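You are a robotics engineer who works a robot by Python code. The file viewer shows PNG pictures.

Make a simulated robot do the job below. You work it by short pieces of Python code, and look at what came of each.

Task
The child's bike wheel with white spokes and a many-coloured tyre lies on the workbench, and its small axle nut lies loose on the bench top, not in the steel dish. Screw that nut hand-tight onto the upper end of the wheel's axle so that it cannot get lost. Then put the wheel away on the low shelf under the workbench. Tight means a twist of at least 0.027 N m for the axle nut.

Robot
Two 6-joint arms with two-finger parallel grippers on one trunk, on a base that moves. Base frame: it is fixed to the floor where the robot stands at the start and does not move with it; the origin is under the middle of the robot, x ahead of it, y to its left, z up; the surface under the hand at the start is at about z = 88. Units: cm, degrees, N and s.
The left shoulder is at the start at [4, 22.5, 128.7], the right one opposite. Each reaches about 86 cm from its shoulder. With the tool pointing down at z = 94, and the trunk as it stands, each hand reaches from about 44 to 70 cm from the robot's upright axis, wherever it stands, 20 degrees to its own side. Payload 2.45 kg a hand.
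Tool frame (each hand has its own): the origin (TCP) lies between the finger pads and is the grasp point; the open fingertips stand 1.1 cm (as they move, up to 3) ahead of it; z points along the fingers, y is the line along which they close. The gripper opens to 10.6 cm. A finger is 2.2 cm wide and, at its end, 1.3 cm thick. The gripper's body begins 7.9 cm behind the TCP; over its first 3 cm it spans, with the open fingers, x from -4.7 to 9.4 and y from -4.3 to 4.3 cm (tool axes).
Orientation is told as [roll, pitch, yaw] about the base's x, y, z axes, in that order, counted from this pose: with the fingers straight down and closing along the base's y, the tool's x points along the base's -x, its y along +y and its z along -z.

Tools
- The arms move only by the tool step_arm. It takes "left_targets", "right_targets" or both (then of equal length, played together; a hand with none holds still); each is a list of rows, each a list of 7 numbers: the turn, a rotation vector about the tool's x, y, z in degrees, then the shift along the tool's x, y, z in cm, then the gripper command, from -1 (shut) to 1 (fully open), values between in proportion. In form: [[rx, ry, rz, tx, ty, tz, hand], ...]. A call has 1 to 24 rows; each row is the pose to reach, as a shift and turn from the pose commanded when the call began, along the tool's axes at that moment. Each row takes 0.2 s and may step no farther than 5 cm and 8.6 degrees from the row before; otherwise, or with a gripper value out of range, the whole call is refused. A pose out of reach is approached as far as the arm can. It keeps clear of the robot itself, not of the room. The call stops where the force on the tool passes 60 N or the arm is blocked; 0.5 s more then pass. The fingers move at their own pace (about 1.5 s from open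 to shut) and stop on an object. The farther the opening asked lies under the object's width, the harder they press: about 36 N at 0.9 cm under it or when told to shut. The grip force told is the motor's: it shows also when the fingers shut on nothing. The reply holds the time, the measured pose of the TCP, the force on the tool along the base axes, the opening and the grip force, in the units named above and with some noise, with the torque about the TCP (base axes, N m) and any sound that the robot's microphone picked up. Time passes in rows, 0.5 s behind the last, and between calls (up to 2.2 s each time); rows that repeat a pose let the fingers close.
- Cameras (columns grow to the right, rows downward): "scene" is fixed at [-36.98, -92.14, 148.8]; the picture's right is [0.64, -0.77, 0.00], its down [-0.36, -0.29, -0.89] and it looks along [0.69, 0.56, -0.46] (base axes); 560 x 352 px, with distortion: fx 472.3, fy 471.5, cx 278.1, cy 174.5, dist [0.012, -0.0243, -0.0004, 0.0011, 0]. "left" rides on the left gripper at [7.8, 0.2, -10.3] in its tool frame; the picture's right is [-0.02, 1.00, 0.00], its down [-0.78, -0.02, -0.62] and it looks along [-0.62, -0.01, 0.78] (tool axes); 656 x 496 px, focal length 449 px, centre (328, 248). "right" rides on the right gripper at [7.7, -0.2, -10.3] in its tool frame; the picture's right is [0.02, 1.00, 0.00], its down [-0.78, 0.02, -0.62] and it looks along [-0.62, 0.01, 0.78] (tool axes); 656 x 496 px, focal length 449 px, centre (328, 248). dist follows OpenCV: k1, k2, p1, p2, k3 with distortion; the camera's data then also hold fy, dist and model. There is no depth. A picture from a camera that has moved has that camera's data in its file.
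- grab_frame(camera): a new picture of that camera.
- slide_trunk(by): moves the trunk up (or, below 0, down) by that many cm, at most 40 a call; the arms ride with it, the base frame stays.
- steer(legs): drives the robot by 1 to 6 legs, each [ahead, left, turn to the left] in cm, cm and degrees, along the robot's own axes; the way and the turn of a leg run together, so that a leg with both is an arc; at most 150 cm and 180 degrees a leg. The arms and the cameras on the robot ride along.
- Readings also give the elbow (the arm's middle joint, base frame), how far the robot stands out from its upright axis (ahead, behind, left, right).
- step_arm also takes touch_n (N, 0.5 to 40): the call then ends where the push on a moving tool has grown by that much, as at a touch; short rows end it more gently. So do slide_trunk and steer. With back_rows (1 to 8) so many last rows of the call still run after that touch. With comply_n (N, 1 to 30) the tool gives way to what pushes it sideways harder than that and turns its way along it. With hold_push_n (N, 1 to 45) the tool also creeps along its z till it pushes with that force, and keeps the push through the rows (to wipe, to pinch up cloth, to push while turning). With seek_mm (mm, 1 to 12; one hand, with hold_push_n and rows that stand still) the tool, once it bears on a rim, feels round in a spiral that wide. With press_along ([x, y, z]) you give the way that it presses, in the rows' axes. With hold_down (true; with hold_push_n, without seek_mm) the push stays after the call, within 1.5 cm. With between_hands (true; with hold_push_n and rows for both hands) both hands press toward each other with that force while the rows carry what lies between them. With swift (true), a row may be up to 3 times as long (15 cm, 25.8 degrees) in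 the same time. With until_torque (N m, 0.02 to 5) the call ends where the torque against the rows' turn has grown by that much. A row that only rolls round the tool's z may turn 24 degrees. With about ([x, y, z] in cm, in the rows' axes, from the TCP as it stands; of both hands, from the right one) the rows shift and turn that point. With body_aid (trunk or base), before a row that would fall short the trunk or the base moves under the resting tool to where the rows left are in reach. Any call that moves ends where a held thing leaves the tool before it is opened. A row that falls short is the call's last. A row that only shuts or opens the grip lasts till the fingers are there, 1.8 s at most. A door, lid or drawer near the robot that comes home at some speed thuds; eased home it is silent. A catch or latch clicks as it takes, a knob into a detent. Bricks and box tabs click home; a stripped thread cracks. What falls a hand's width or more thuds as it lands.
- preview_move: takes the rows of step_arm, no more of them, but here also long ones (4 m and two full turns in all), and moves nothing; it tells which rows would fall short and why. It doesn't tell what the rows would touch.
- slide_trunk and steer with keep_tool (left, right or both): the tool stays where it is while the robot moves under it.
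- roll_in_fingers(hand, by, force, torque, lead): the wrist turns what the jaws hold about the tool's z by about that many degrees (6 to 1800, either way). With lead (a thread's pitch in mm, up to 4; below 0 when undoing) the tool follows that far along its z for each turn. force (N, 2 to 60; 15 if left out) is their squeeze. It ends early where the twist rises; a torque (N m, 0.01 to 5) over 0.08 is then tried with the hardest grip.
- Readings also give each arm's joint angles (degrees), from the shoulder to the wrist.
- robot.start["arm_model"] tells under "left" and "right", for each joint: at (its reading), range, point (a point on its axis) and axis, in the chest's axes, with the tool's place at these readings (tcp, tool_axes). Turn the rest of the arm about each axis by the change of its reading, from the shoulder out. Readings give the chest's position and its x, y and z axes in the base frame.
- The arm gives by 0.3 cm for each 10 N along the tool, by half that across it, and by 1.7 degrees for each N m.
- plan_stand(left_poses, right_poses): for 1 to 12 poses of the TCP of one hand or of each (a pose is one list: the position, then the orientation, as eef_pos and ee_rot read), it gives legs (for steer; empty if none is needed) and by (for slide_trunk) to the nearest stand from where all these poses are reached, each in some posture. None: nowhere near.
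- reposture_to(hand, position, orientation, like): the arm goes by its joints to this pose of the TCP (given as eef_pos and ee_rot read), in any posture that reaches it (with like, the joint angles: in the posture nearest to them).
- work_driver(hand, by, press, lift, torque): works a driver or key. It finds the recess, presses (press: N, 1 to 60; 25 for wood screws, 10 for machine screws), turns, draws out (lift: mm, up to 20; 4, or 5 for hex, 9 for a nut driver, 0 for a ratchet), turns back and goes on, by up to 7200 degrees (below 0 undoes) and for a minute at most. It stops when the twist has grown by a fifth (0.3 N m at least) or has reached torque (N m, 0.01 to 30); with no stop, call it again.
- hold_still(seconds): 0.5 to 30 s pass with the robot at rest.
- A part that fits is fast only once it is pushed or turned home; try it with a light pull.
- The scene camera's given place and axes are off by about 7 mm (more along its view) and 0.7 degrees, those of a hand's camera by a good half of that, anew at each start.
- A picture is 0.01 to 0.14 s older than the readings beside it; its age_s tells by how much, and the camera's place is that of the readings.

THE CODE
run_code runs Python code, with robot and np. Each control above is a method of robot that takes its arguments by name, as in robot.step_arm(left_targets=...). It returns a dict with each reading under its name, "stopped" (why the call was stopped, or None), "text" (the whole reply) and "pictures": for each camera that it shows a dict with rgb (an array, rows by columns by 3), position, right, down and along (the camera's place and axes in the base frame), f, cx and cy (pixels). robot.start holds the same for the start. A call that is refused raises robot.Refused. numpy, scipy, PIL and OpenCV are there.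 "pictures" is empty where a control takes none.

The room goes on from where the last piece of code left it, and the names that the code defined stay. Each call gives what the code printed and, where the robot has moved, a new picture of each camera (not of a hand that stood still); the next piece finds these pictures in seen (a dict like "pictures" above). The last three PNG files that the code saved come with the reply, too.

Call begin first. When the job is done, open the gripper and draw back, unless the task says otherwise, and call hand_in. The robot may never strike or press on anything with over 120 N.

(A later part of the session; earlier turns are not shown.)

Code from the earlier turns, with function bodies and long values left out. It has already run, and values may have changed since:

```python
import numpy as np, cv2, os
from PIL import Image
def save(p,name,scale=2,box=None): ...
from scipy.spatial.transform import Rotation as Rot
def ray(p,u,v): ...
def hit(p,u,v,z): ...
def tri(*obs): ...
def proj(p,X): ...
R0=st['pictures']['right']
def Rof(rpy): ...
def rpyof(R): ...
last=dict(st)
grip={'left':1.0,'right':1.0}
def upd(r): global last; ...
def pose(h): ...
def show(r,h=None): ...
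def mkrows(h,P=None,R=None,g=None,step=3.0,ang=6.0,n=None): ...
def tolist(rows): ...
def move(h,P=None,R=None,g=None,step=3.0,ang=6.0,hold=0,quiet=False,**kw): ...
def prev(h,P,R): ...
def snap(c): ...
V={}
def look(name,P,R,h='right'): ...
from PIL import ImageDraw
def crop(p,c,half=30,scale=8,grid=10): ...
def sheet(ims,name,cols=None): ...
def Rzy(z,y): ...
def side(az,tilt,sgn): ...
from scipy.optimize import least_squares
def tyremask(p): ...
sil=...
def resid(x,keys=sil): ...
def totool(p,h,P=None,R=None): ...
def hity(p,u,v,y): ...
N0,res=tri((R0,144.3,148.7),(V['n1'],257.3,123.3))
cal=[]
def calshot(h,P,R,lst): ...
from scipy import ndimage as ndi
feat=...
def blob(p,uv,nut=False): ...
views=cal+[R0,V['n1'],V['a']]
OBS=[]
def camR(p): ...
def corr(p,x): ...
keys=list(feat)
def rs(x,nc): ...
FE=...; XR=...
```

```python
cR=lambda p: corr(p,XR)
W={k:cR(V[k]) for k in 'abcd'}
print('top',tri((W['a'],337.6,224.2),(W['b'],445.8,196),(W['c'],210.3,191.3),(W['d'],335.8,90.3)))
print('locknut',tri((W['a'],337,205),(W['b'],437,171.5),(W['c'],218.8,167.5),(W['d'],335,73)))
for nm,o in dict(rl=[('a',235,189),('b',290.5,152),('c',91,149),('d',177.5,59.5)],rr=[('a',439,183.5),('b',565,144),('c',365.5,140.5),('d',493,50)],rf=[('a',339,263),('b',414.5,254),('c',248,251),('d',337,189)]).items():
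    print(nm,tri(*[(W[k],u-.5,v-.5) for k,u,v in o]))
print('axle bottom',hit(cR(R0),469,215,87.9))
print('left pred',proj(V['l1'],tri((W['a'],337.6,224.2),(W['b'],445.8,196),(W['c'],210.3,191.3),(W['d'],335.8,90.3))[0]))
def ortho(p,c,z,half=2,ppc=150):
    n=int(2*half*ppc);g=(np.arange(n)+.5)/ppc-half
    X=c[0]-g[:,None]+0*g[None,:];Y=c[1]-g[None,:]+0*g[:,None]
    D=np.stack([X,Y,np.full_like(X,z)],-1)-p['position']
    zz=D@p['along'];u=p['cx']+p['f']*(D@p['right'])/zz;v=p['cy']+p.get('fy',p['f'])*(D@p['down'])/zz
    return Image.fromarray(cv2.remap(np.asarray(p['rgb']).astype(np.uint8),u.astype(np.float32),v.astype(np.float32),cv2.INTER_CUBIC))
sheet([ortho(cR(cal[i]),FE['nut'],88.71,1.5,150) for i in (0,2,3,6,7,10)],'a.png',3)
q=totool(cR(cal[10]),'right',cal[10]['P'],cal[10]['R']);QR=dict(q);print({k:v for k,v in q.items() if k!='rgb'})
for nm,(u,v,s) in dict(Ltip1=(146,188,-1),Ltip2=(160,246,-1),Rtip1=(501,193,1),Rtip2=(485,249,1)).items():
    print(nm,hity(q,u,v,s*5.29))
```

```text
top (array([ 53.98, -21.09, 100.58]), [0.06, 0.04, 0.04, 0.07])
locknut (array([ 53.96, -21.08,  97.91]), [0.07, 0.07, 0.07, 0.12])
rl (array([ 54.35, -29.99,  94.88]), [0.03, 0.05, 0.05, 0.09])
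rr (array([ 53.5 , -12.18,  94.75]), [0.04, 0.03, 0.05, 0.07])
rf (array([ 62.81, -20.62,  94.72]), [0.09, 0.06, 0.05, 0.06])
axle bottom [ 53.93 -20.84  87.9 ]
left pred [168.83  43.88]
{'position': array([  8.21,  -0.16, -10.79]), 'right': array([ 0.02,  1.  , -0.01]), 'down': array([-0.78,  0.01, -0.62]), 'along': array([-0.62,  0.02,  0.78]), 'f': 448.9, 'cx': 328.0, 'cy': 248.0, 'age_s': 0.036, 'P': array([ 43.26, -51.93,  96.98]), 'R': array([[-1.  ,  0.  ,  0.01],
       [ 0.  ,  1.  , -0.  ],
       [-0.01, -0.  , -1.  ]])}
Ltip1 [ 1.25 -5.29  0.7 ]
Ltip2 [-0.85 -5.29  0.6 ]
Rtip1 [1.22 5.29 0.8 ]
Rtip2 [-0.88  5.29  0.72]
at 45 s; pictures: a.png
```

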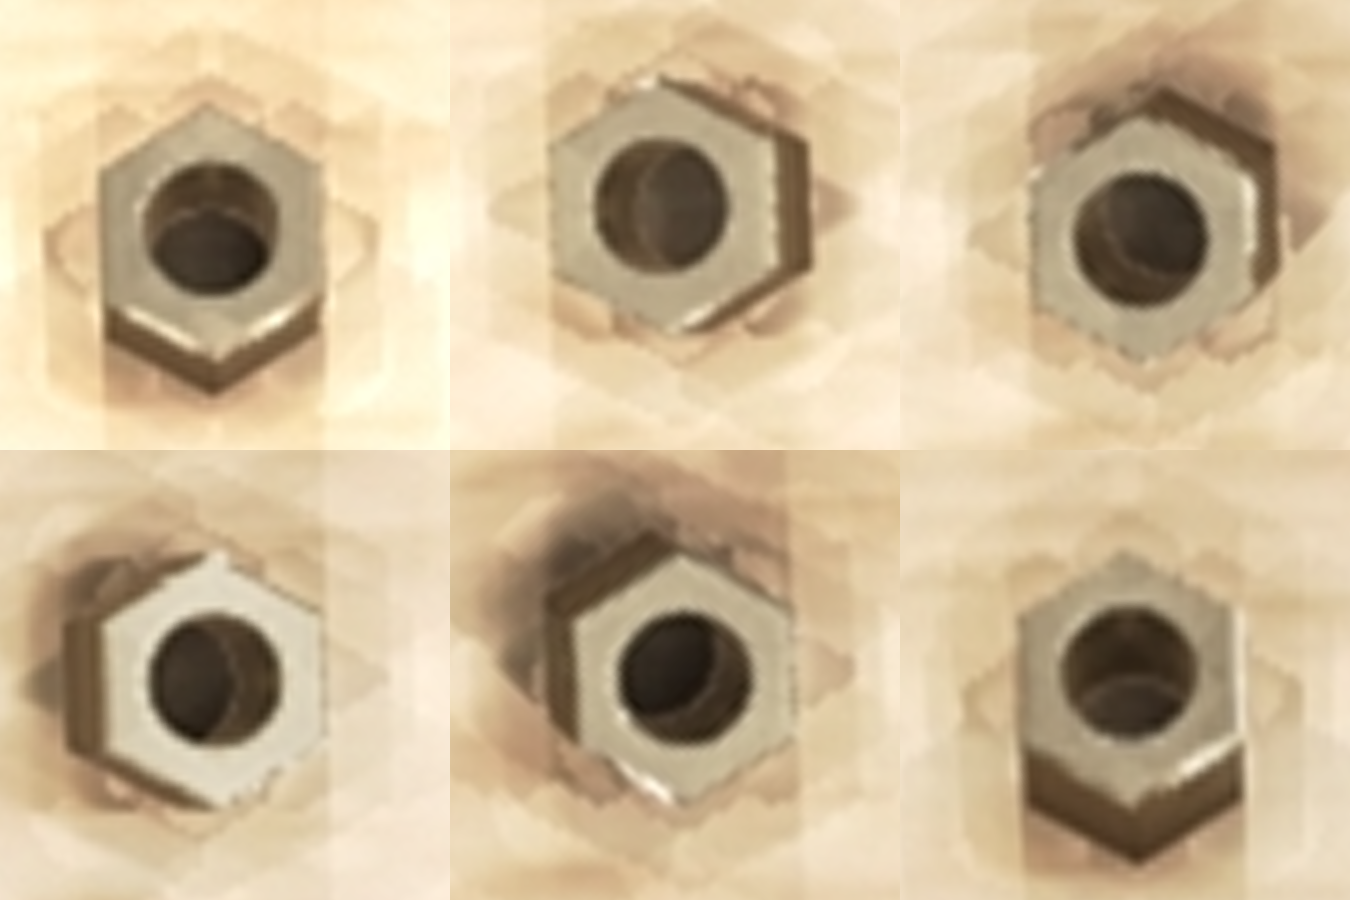

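```python
def resid2(x):
    c=np.array([53.95,-21.08,94.24]);R_,r_=x
    th=np.linspace(0,2*np.pi,2880);ring=c+np.array([R_*np.cos(th),R_*np.sin(th),0*th]).T
    out=[]
    for k in sil:
        for u,v in sil[k]:
            o,d=ray(W[k] if k in W else V[k],u-.5,v-.5);w=ring-o
            out.append(np.min(np.linalg.norm(w-np.outer(w@d,d),axis=1))-r_)
    return np.array(out)
f=least_squares(resid2,[12.4,2],loss='soft_l1',f_scale=0.1,diff_step=1e-3);print(f.x,f.fun)
C=np.array([53.95,-21.08,94.24])
e,RL=side(100,15,-1)
G=C+e*12.3
r=move('left',G-RL[:,2]*7,RL,g=0.3,hold=3,step=1.5)
V['l2']=snap('left');save(V['l2'],'a.png',2)
print(proj(V['l2'],C+e*14.4),proj(V['l2'],[53.98,-21.09,100.58]))
```

```text
[12.67  1.99] [-0.1  -0.01  0.16 -0.15 -0.57  0.02  0.05 -0.12 -0.02 -0.04 -0.21 -0.18
 -0.03 -0.07  0.11 -0.   -0.07 -0.06 -0.09 -0.05  0.04  0.53  0.49 -0.1
  0.02  0.29  0.14  0.07 -0.05 -0.01  0.26  0.47  0.35 -0.14  0.38]
t 46.1 stopped: None
  left pos [50.62, -2.33, 96.25] rot [-75.0, 0.0, 10.0] F [0.0, -0.9, -0.2] T [0.0, -0.02, -0.04] w 6.88 ff 0.1 q [100.3, -6.5, 0.0, 86.1, 102.4, -72.6, -75.4]
[346.18 155.91] [173.98  63.94]
at 46 s; pictures: scene, left, a.png
```

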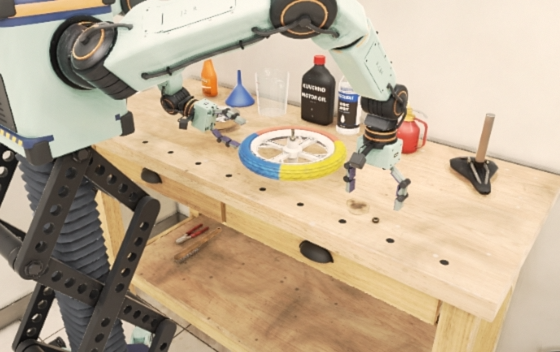

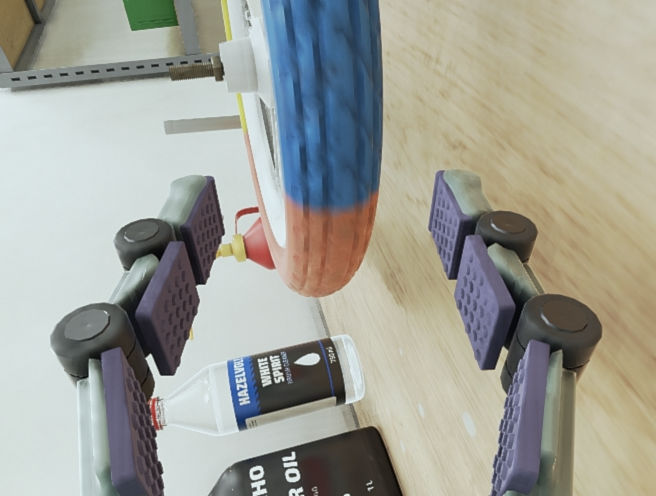

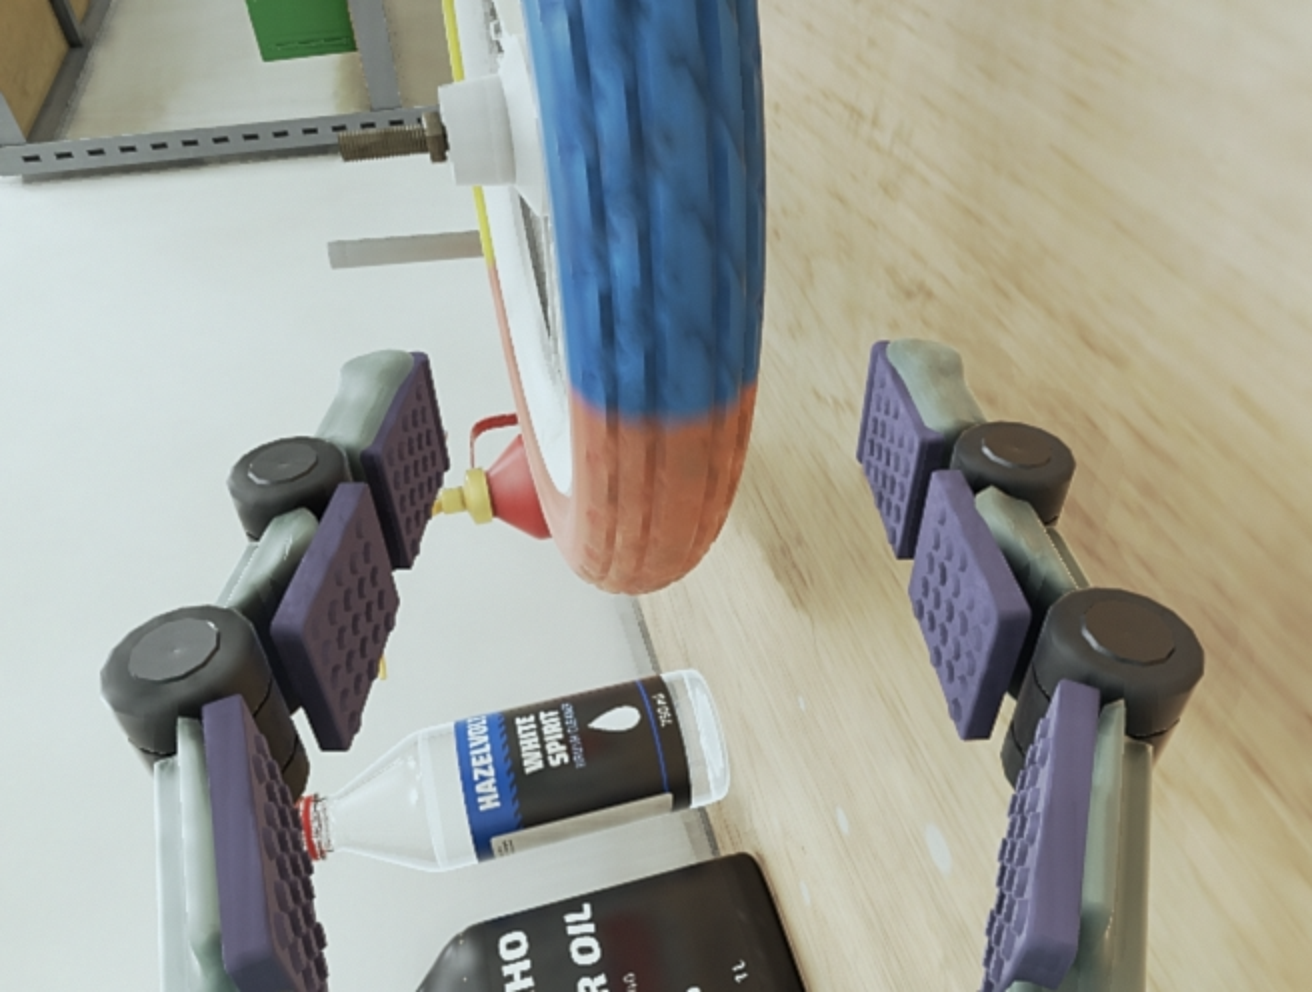

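```python
q=totool(V['l2'],'left')
def hitx(p,u,v,x):
    o,d=ray(p,u,v); return o+d*(x-o[0])/d[0]
print('knuckle',hitx(q,602,328,1.2),hitx(q,537,228,1.1),hitx(q,50,335,1.2))
print('tips',hitx(q,215,177,1.1),hitx(q,437,171,1.1))
# calibrate left camera from known points + finger symmetry
TOP=np.array([53.98,-21.09,100.58]);LN=np.array([53.96,-21.08,97.91])
def drawtorus(p,c,name,R_=12.67,r_=2.0):
    im=Image.fromarray(p['rgb']).resize((1312,992),Image.BICUBIC);d=ImageDraw.Draw(im)
    for th in np.radians(np.arange(0,360,5)):
        for ph in np.radians(np.arange(0,360,15)):
            X=c+np.array([(R_+r_*np.cos(ph))*np.cos(th),(R_+r_*np.cos(ph))*np.sin(th),r_*np.sin(ph)])
            u,v=(proj(p,X)+.5)*2;d.ellipse([u-1,v-1,u+1,v+1],fill=(255,0,0) if ph else (255,255,0))
    for X in(TOP,LN):
        u,v=(proj(p,X)+.5)*2;d.ellipse([u-3,v-3,u+3,v+3],fill=(0,255,0))
    im.save(name)
drawtorus(V['l2'],C,'a.png')
for X in (C+e*12.67,):
    P,R=pose('left');print('tyre centre in tool',R.T@(X-P),proj(V['l2'],X))
print('tool axis',[proj(q,[0,0,z]) for z in (1.7,6.5)])
```

```text
knuckle [ 1.2   5.29 -4.65] [ 1.1   5.31 -1.29] [ 1.2  -5.28 -4.64]
tips [ 1.1  -3.34  1.58] [1.1  3.38 1.7 ]
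tyre centre in tool [-0.02  0.29  6.68] [333.89 137.08]
tool axis [array([326.13, 203.62]), array([326.67, 138.56])]
at 46 s; pictures: a.png
```

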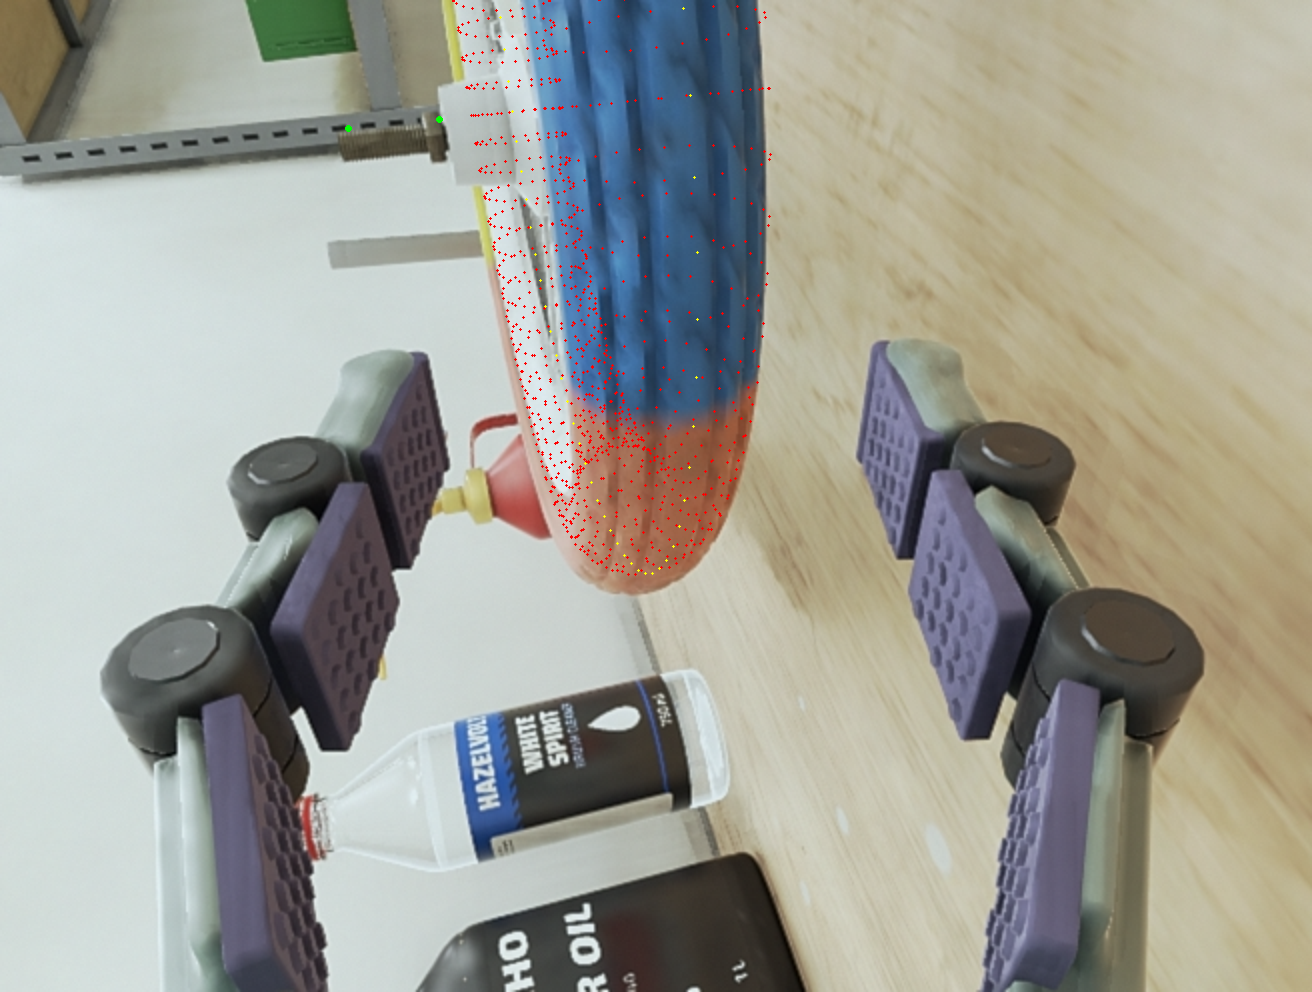

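```python
def gw(w): return float(np.clip(w/5.3-1,-1,1))
def fine(h,P,R,tol=0.05,n=3,**kw):
    for i in range(n):
        p,Rm=pose(h);Rt=Rof(R) if np.shape(R)==(3,) else R
        if np.linalg.norm(p-P)<tol and np.degrees(Rot.from_matrix(Rm.T@Rt).magnitude())<0.25: break
        r=move(h,P,R,hold=2,quiet=True,**kw)
        if r['stopped']: print('STOP',r['stopped']);break
    show(last,h)
e,RL=side(100,10,-1)
TC=np.array([53.95,-21.08,94.27])+e*12.67
GL=TC-RL[:,2]*0.8
move('left',GL-RL[:,2]*5,RL,step=1,hold=2)
r=move('left',GL,RL,step=0.5,hold=2,touch_n=3)
if not r['stopped']: fine('left',GL,RL)
print(GL)
V['l3']=snap('left');save(V['l3'],'a.png',2);save(snap('scene'),'b.png',6,(180,90,360,200))
```

```text
t 46.9 stopped: None
  left pos [50.65, -2.87, 95.41] rot [-79.9, -0.1, 9.8] F [0.6, -0.9, -0.8] T [0.03, 0.03, -0.02] w 6.88 ff 0.0 q [95.7, -6.2, 0.0, 81.7, 103.4, -76.9, -76.2]
t 49.7 stopped: None
  left pos [51.58, -7.88, 94.29] rot [-79.9, -0.1, 9.9] F [-0.5, -0.1, 0.0] T [0.02, -0.02, 0.0] w 6.88 ff 0.0 q [92.7, -12.4, 0.0, 75.2, 108.6, -74.3, -73.1]
t 51.8 stopped: None
  left pos [51.68, -7.75, 94.38] rot [-79.9, 0.0, 10.0] F [-0.4, -0.2, 0.6] T [-0.02, 0.01, -0.01] w 6.88 ff 0.0 q [92.8, -12.3, 0.0, 75.3, 108.6, -74.3, -73.1]
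[51.61 -7.83 94.41]
at 52 s; pictures: scene, left, a.png, b.png
```

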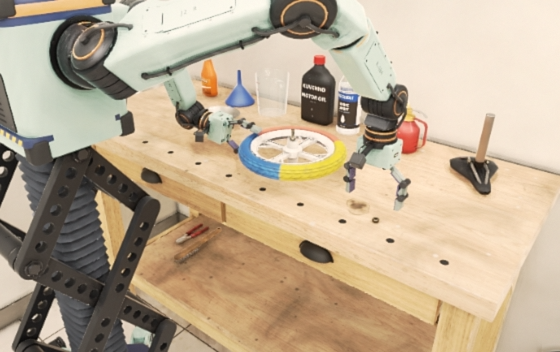

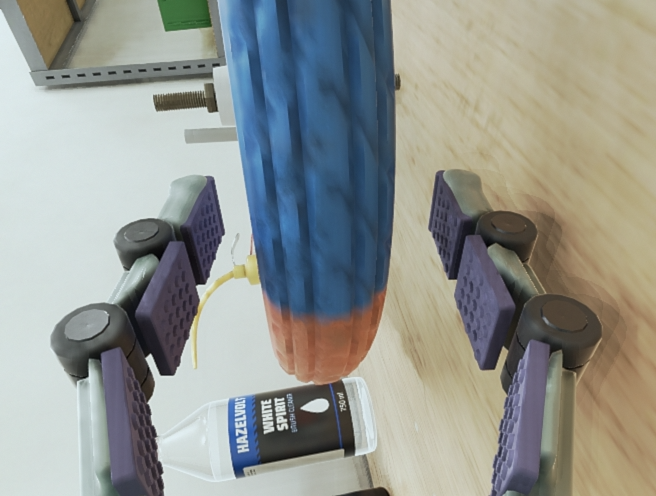

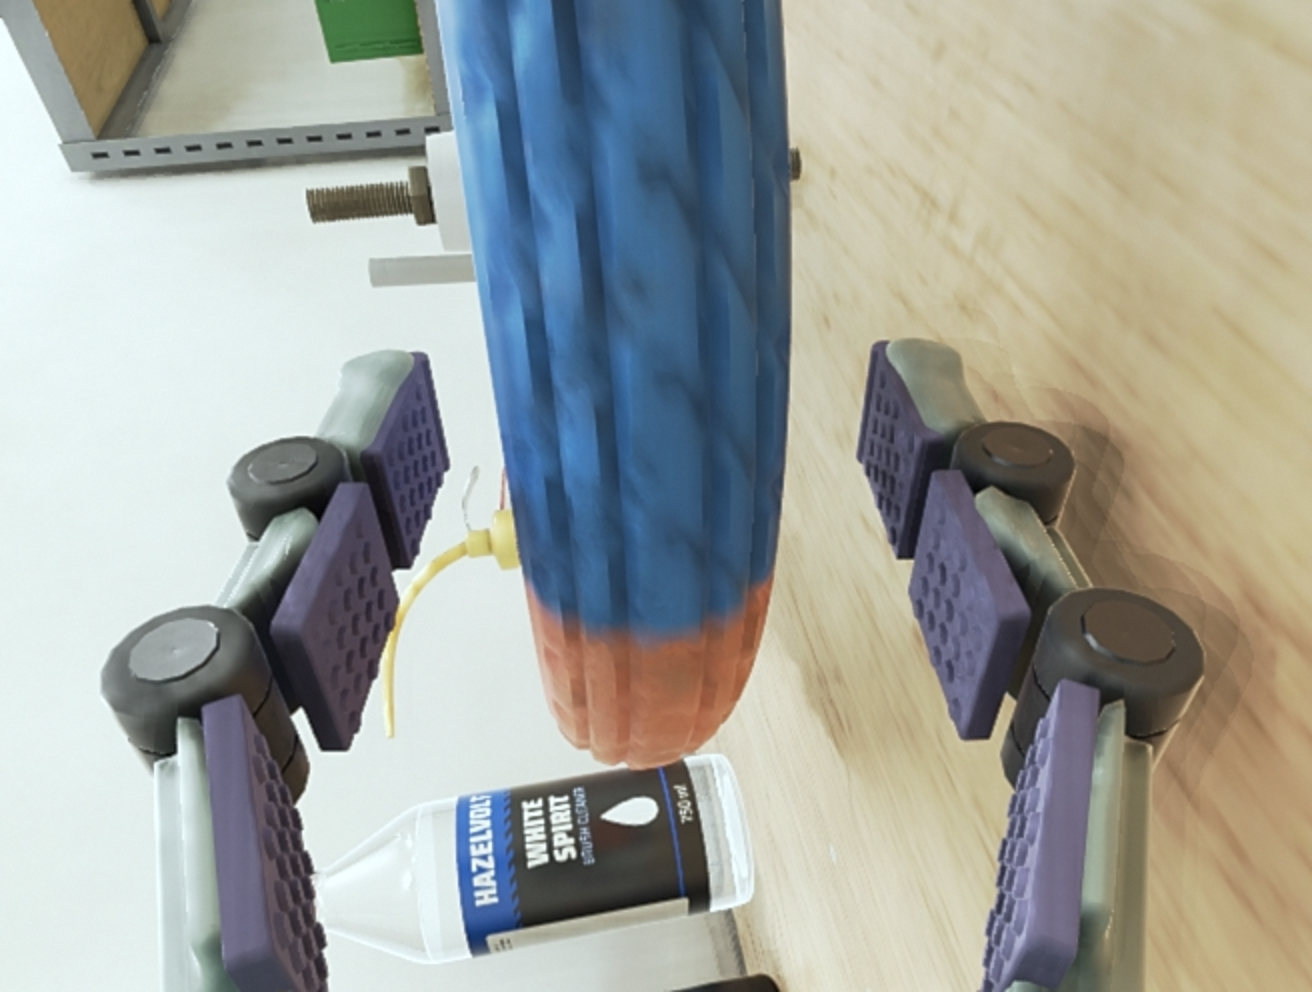

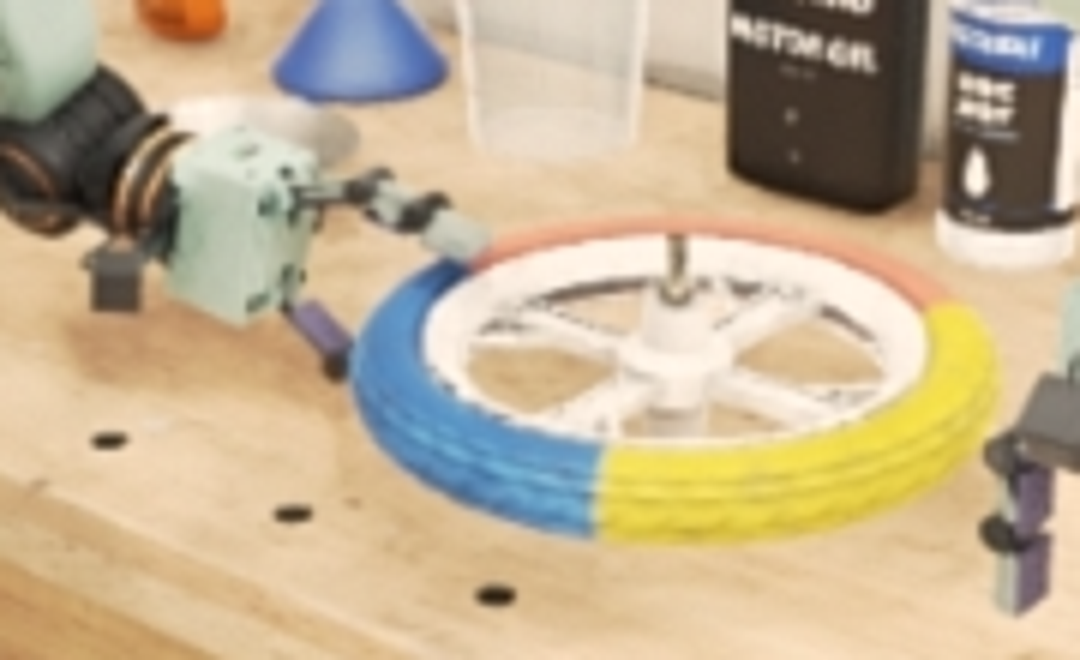

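```python
def setgrip(h,ws,**kw):
    rows=[[0,0,0,0,0,0,gw(w)] for w in ws]
    grip[h]=gw(ws[-1])
    r=upd(robot.step_arm(**{h+'_targets':rows},**kw));show(r,h);return r
r=upd(robot.step_arm(left_targets=[[0,0,0,0,-0.13,0,grip['left']]]*3));show(r,'left')
r=setgrip('left',[6.2,5.6,5.0,5.0])
V['l4']=snap('left');save(V['l4'],'a.png',2)
r=setgrip('left',[4.6,4.25,4.25,3.9,3.9])
V['l5']=snap('left');save(V['l5'],'b.png',2)
```

```text
t 52.6 stopped: None
  left pos [51.5, -7.75, 94.61] rot [-79.9, 0.0, 10.0] F [0.2, -0.1, -0.8] T [-0.02, 0.02, 0.0] w 6.88 ff 0.1 q [93.2, -12.3, 0.0, 75.9, 108.6, -74.4, -73.2]
t 54.3 stopped: None
  left pos [51.52, -7.75, 94.59] rot [-80.3, -0.4, 10.0] F [-0.1, 0.6, -0.2] T [-0.01, -0.01, -0.02] w 5.01 ff 0.0 q [92.9, -12.2, 0.0, 75.6, 108.7, -74.8, -73.6]
t 55.7 stopped: None
  left pos [51.52, -7.75, 94.58] rot [-80.3, -0.3, 10.0] F [0.3, 0.1, -1.2] T [0.0, 0.02, 0.04] w 3.93 ff 1.7 q [92.9, -12.2, 0.0, 75.6, 108.7, -74.8, -73.6]
at 56 s; pictures: scene, left, a.png, b.png
```

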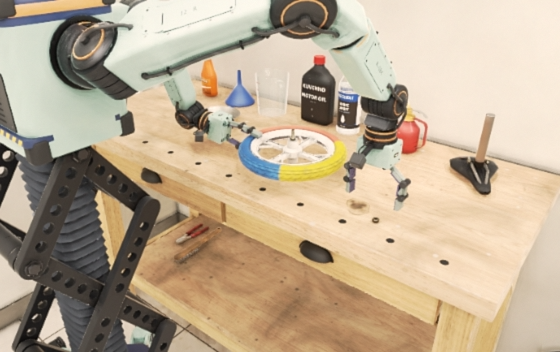

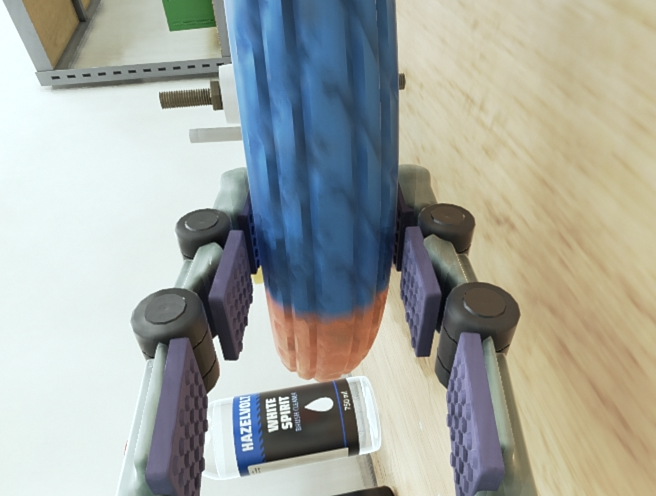

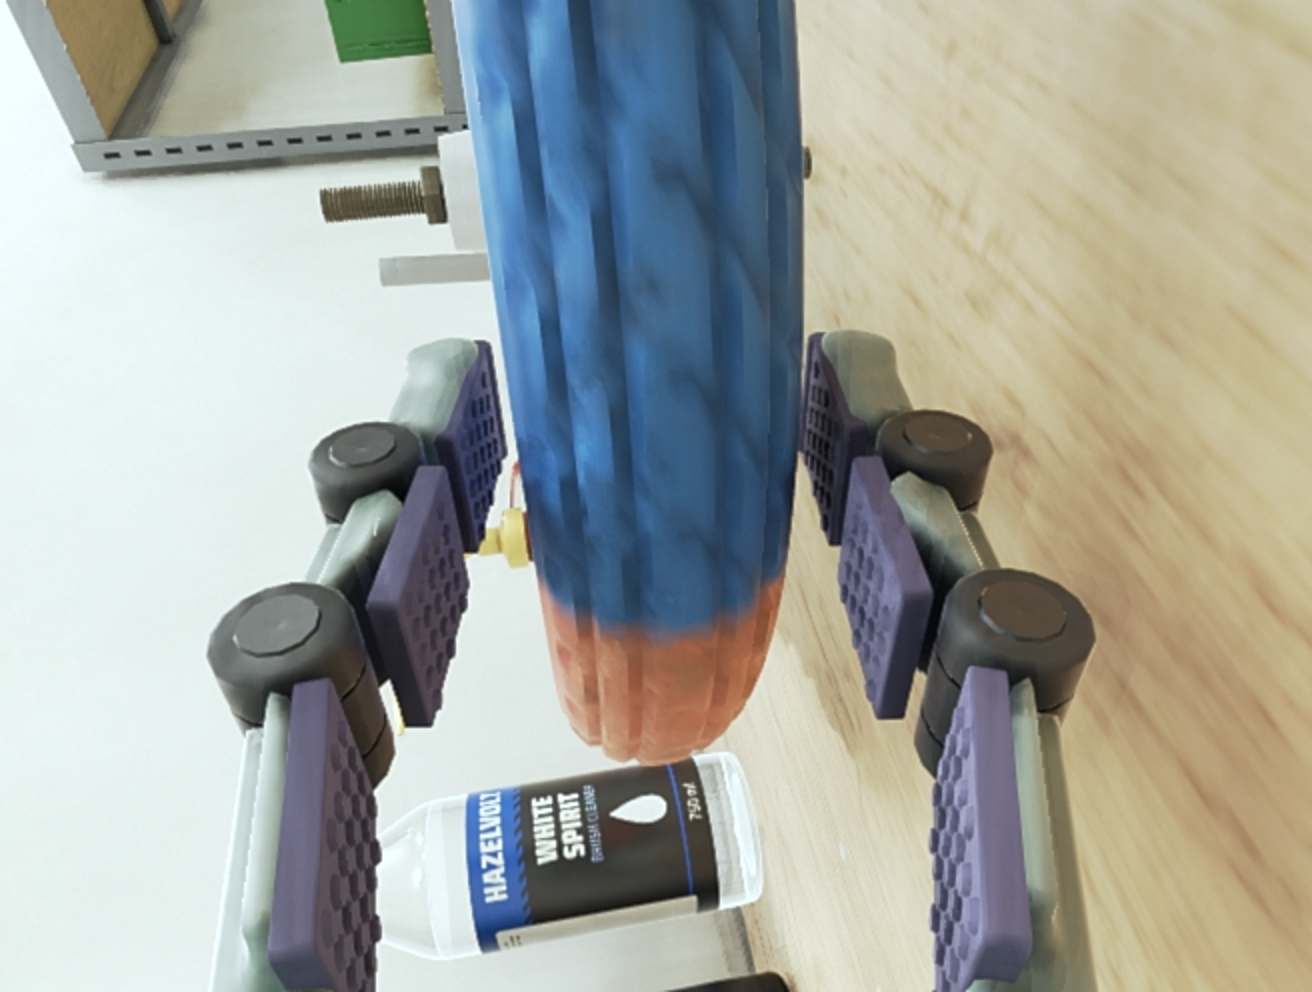

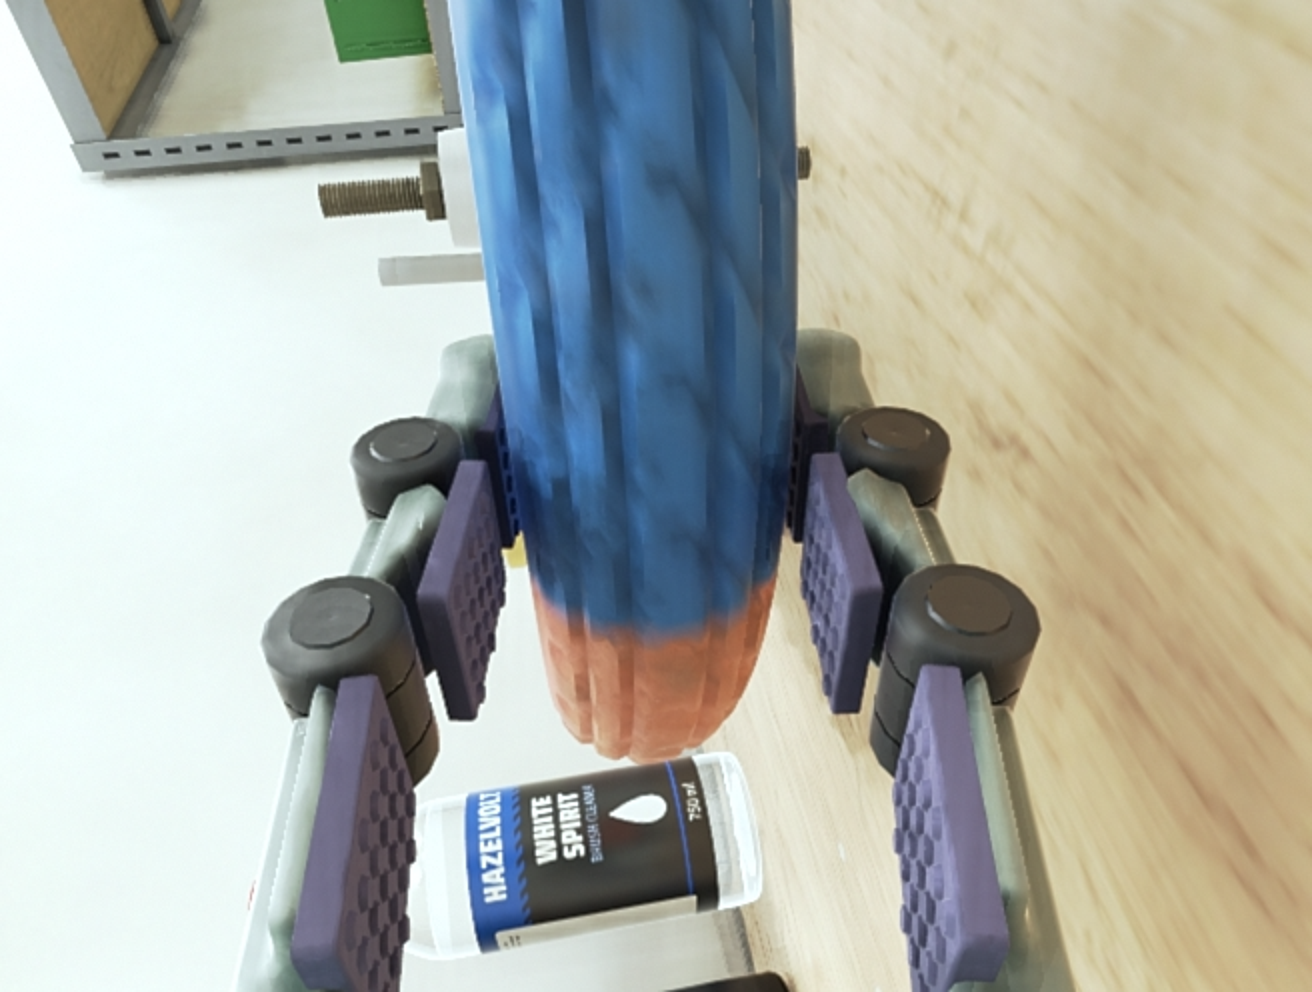

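```python
r=setgrip('left',[3.5,3.5,3.1,3.1,2.5,2.5,0,0])
V['l6']=snap('left');save(V['l6'],'a.png',2)
NUT=FE['nut'].copy()
move('right',[NUT[0],NUT[1],95],[0,0,1.5],g=gw(2.6),step=1.5,hold=6)
fine('right',np.array([NUT[0],NUT[1],93]),[0,0,1.5])
V['n2']=snap('right');save(V['n2'],'b.png',2)
q=totool(cR(V['n2']),'right')
print(proj(cR(V['n2']),NUT),[proj(q,[0,0,z]) for z in (2,3,4.3)])
```

```text
t 57.9 stopped: None
  left pos [51.52, -7.75, 94.57] rot [-80.3, -0.3, 10.0] F [1.3, -0.2, 0.1] T [0.04, 0.0, -0.02] w 3.93 ff 35.1 q [92.9, -12.2, 0.0, 75.6, 108.7, -74.8, -73.5]
t 59.8 stopped: None
  right pos [46.72, -51.12, 95.14] rot [0.2, 0.2, 1.7] F [-0.1, -0.4, 0.0] T [0.02, -0.02, 0.01] w 2.64 ff 0.0 q [122.9, 44.3, 0.0, 79.5, -35.0, -41.3, -13.3]
t 62.1 stopped: None
  right pos [46.98, -51.24, 93.08] rot [-0.2, -0.1, 1.7] F [0.5, 1.1, -0.9] T [-0.01, 0.0, 0.0] w 2.64 ff 0.1 q [119.0, 42.9, 0.0, 77.9, -32.2, -38.6, -14.6]
[320.17 166.17] [array([319.03, 200.62]), array([319.31, 185.51]), array([319.63, 167.95])]
at 62 s; pictures: scene, right, a.png, b.png
```

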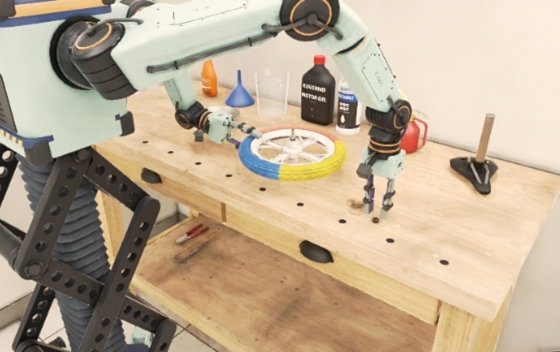

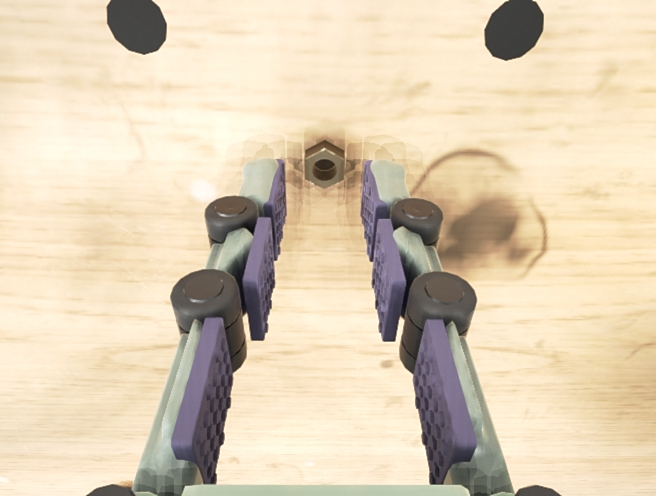

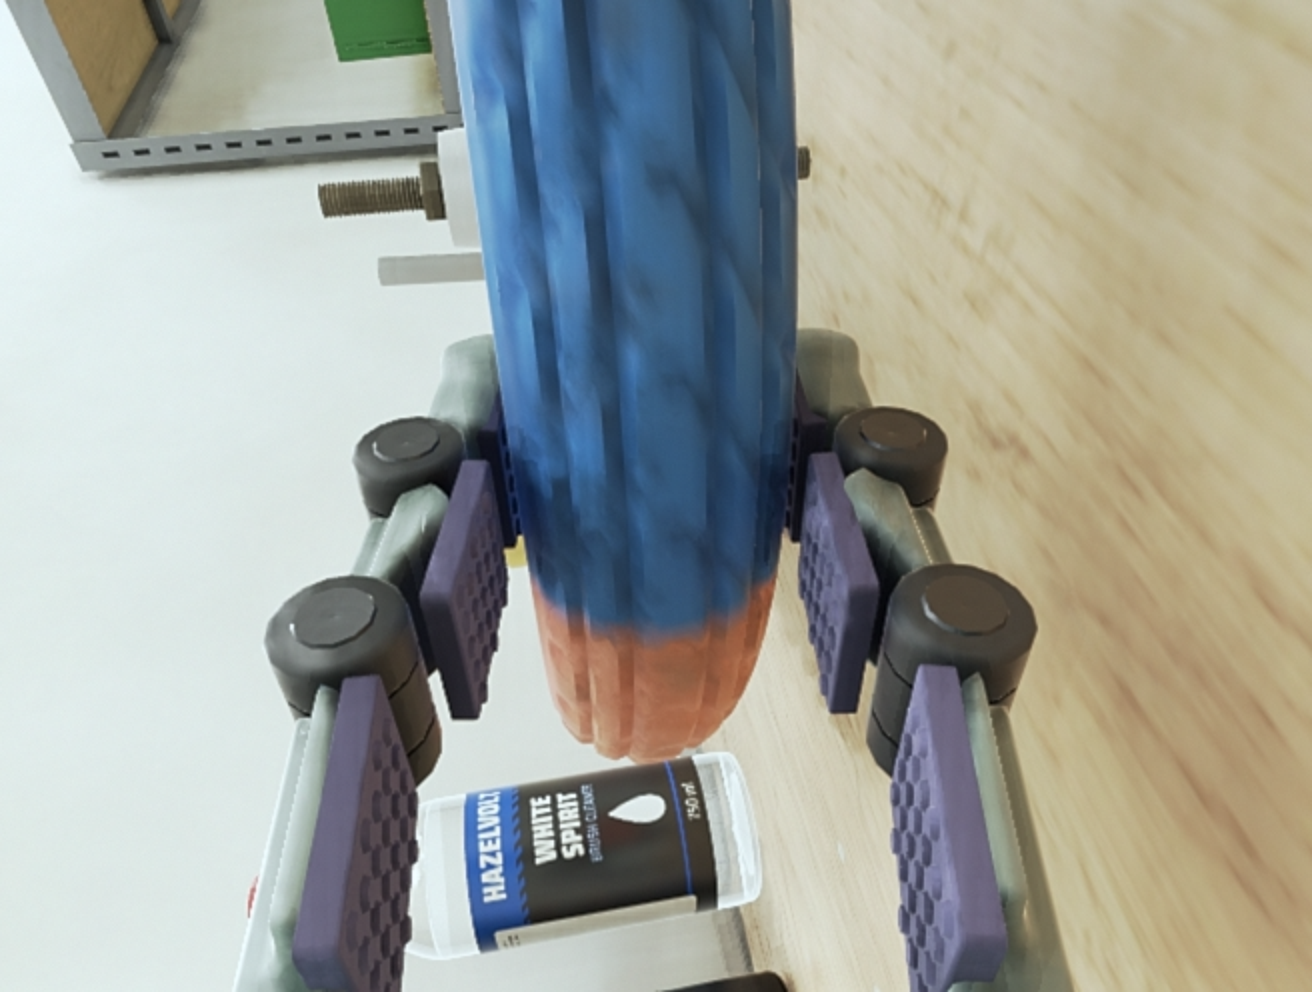

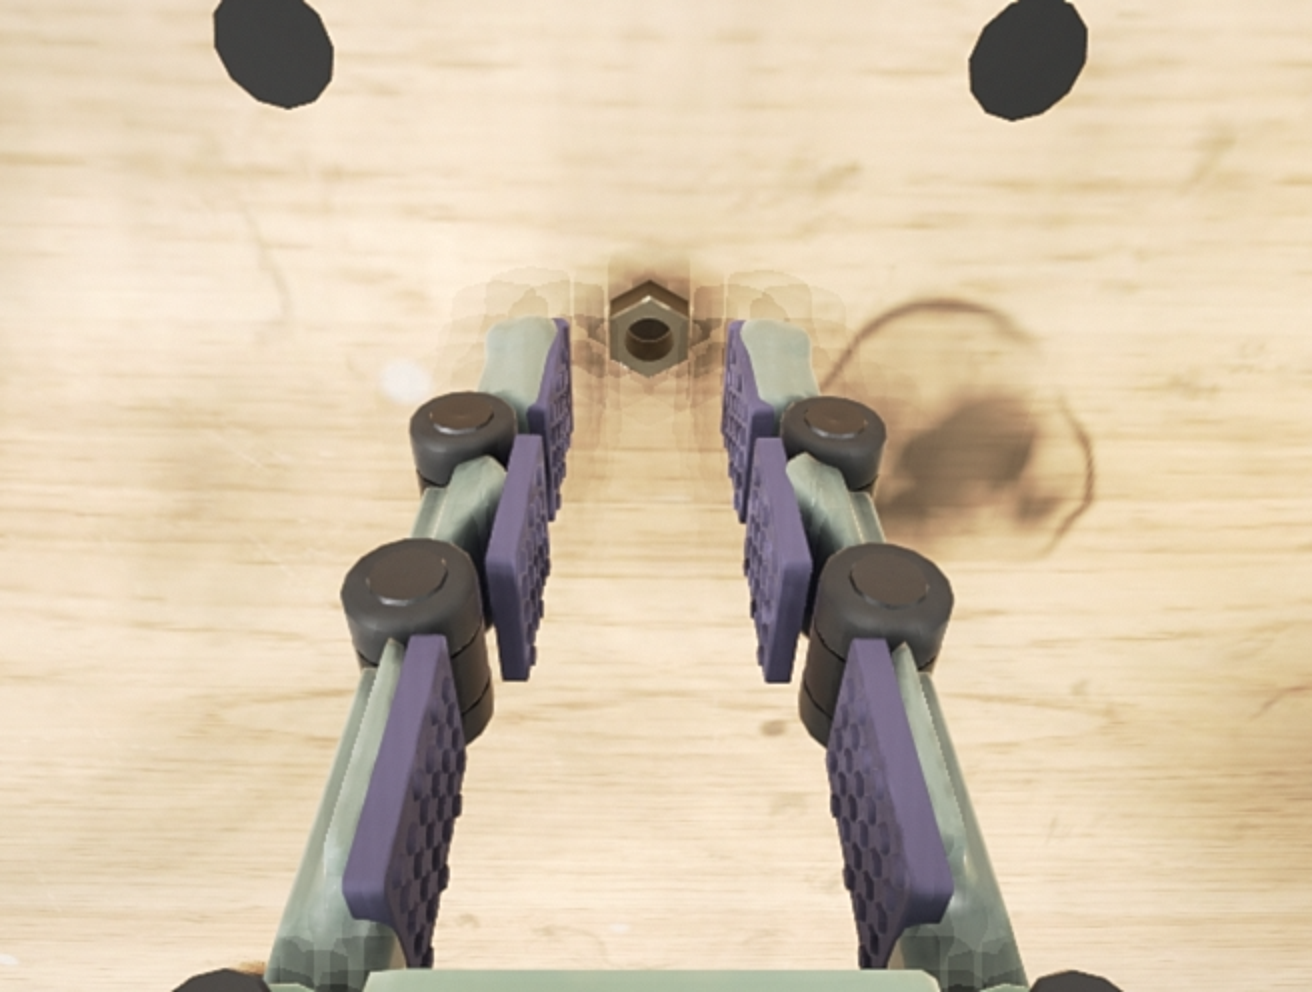

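```python
def rel(h,d=(0,0,0),rv=(0,0,0),n=1,hold=2,g=None,quiet=False,base=True,**kw):
    # shift relative to the commanded pose; d in base axes if base
    if g is not None: grip[h]=g
    P,R=pose(h)
    d=np.array(d,float);rv=np.array(rv,float)
    if base: d=R.T@d;rv=R.T@rv
    rows=[[*(rv*(i+1)/n),*(d*(i+1)/n),grip[h]] for i in range(n)]
    rows+=[rows[-1]]*hold
    r=upd(robot.step_arm(**{h+'_targets':tolist(rows)},**kw))
    if not quiet: show(r,h)
    return r
rel('right',[0,0,-1.7],n=3,touch_n=3)
V['n3']=snap('right')
r=rel('right',[0,0,-1.6],n=16,hold=0,touch_n=2.5)
print(r['text'][:200])
V['n4']=snap('right')
sheet([crop(V['n3'],(324,195),70,6),crop(V['n4'],(324,195),70,6)],'a.png')
```

```text
t 63.3 stopped: None
  right pos [47.09, -51.11, 91.31] rot [-0.3, 0.0, 1.7] F [1.3, 0.9, -0.4] T [0.04, 0.01, -0.03] w 2.64 ff 0.0 q [115.7, 41.7, 0.0, 76.3, -29.1, -37.0, -16.6]
t 65.0 stopped: stopped in row 6 (right hand): the force on the tool changed by as much as was asked; the commanded pose now lies on the row's line, as far along as the tool got
  right pos [47.2, -51.18, 91.02] rot [-0.2, 0.0, 1.7] F [-0.4, -0.1, -0.3] T [-0.01, -0.02, -0.05] w 2.64 ff 0.1 q [115.0, 41.4, 0.0, 75.7, -28.1, -36.8, -17.2]
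time: 65.0
left_eef_pos: [51.53, -7.74, 94.57]
left_ee_rot: [-80.3, -0.3, 10.0]
left_wrist_force: [0.9, 0.2, 0.2]
left_ft_torque: [0.05, 0.01, -0.02]
left_width: 3.93
left_finger_force: 34.8
left_join
at 65 s; pictures: scene, right, a.png
```

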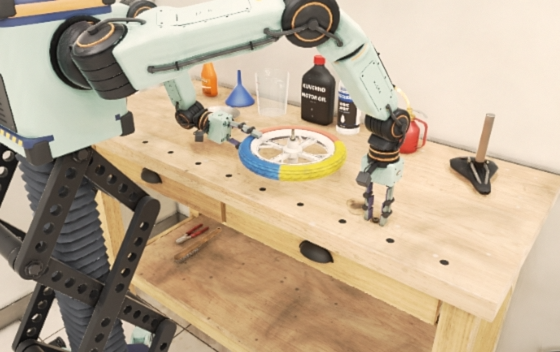

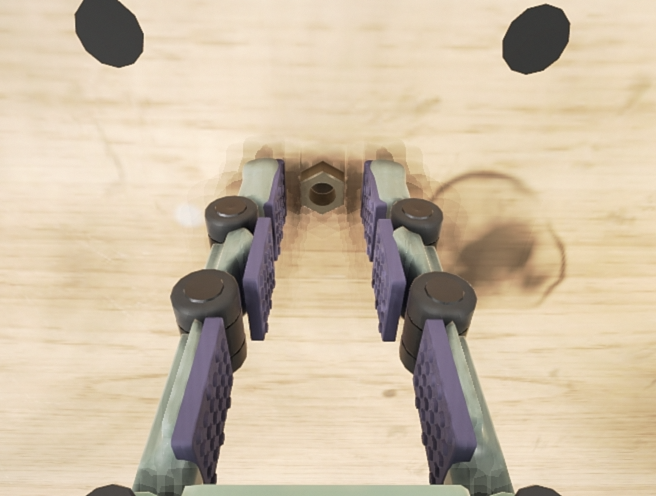

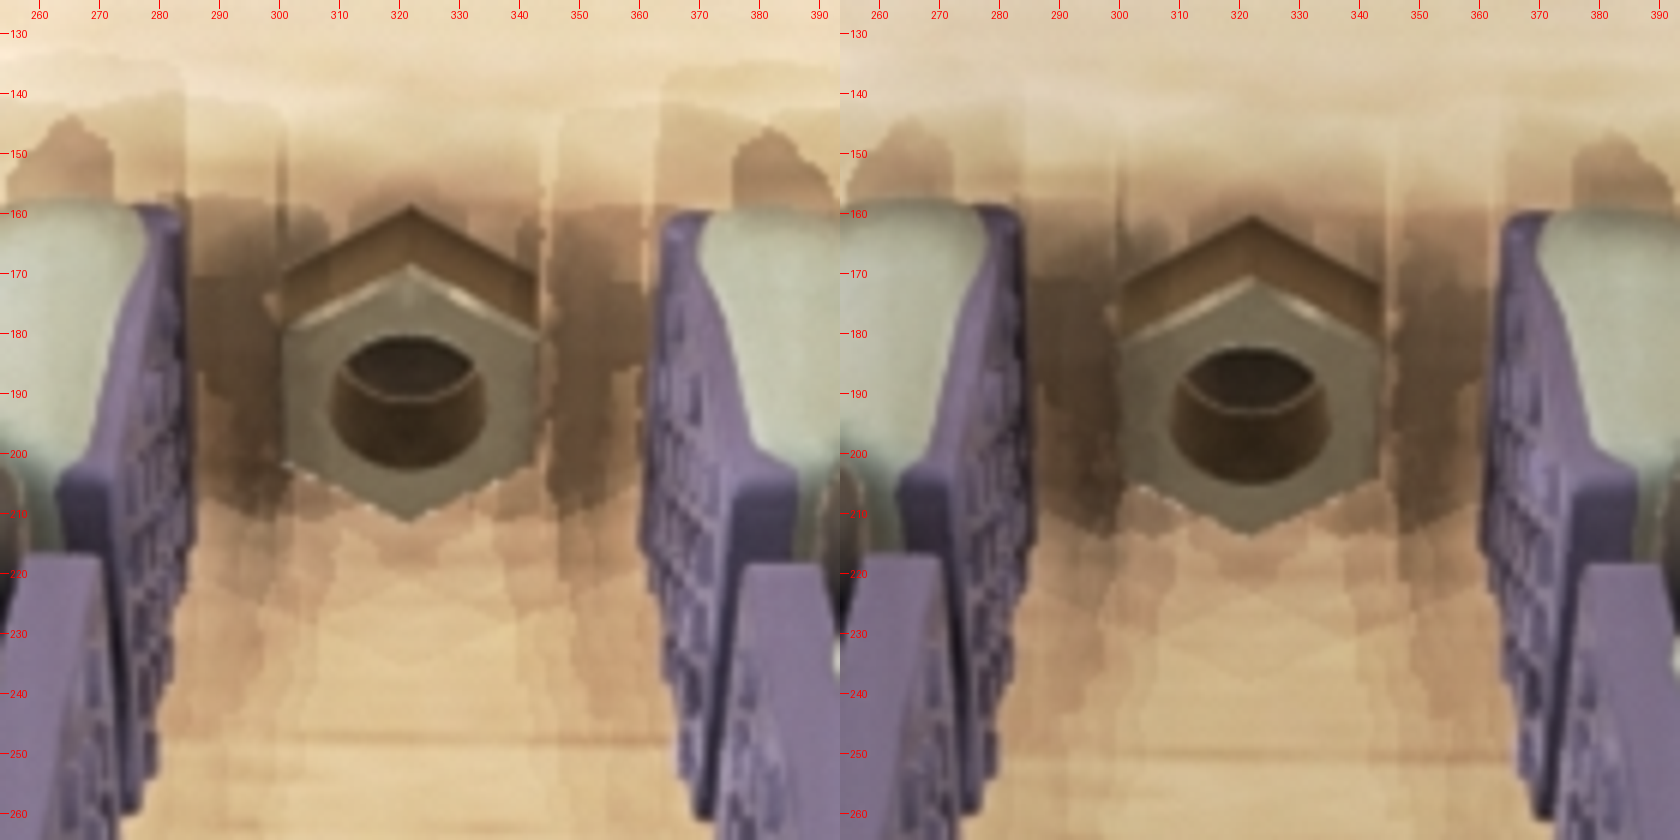

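```python
q=totool(cR(V['n4']),'right')
print(hitx(q,284,159,1.1),hitx(q,286,215,-1.1),hitx(q,363.5,160,1.1),hitx(q,360.5,216,-1.1))
print('nut top centre',[hit(q,322,193.5,z) for z in (2.0,2.2,2.4)])
r=upd(robot.hold_still(seconds=1));print(r['right_mean force'] if 'right_mean force' in r else r['text'])
r=rel('right',[0,0,-0.12],hold=4);print(r['right_mean force'])
```

```text
[ 1.1  -1.4   2.84] [-1.1  -1.41  2.76] [1.1  1.26 2.87] [-1.1   1.3   2.77]
nut top centre [array([ 0.3 , -0.12,  2.  ]), array([ 0.18, -0.12,  2.2 ]), array([ 0.05, -0.12,  2.4 ])]
[-0.28, -0.17, 0.23]
t 67.1 stopped: None
  right pos [47.2, -51.17, 91.02] rot [-0.2, -0.1, 1.7] F [0.0, -0.9, 2.5] T [0.07, 0.04, 0.01] w 2.64 ff 0.1 q [114.9, 41.4, 0.0, 75.6, -28.0, -36.8, -17.3]
[-0.38, -0.39, 2.3]
at 67 s; pictures: scene
```

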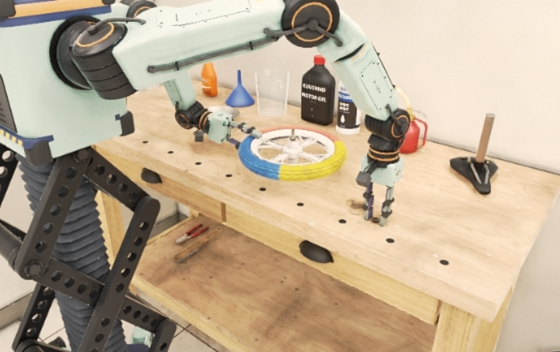

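```python
rel('right',[0,0,0.35],hold=2)
rel('right',[-0.22,-0.04,0],hold=3)
V['n5']=snap('right')
sheet([crop(V['n5'],(324,195),70,6)],'a.png')
```

```text
t 67.8 stopped: None
  right pos [47.1, -51.05, 91.17] rot [-0.2, 0.0, 1.7] F [0.1, -0.1, -0.3] T [0.01, 0.02, 0.01] w 2.64 ff 0.0 q [115.3, 41.5, 0.0, 75.9, -28.6, -36.9, -16.9]
t 68.7 stopped: None
  right pos [46.99, -51.25, 91.2] rot [-0.2, 0.0, 1.7] F [0.1, -0.8, 0.2] T [0.0, 0.01, 0.0] w 2.64 ff 0.1 q [115.6, 41.9, 0.0, 76.2, -29.1, -36.9, -16.8]
at 69 s; pictures: scene, a.png
```

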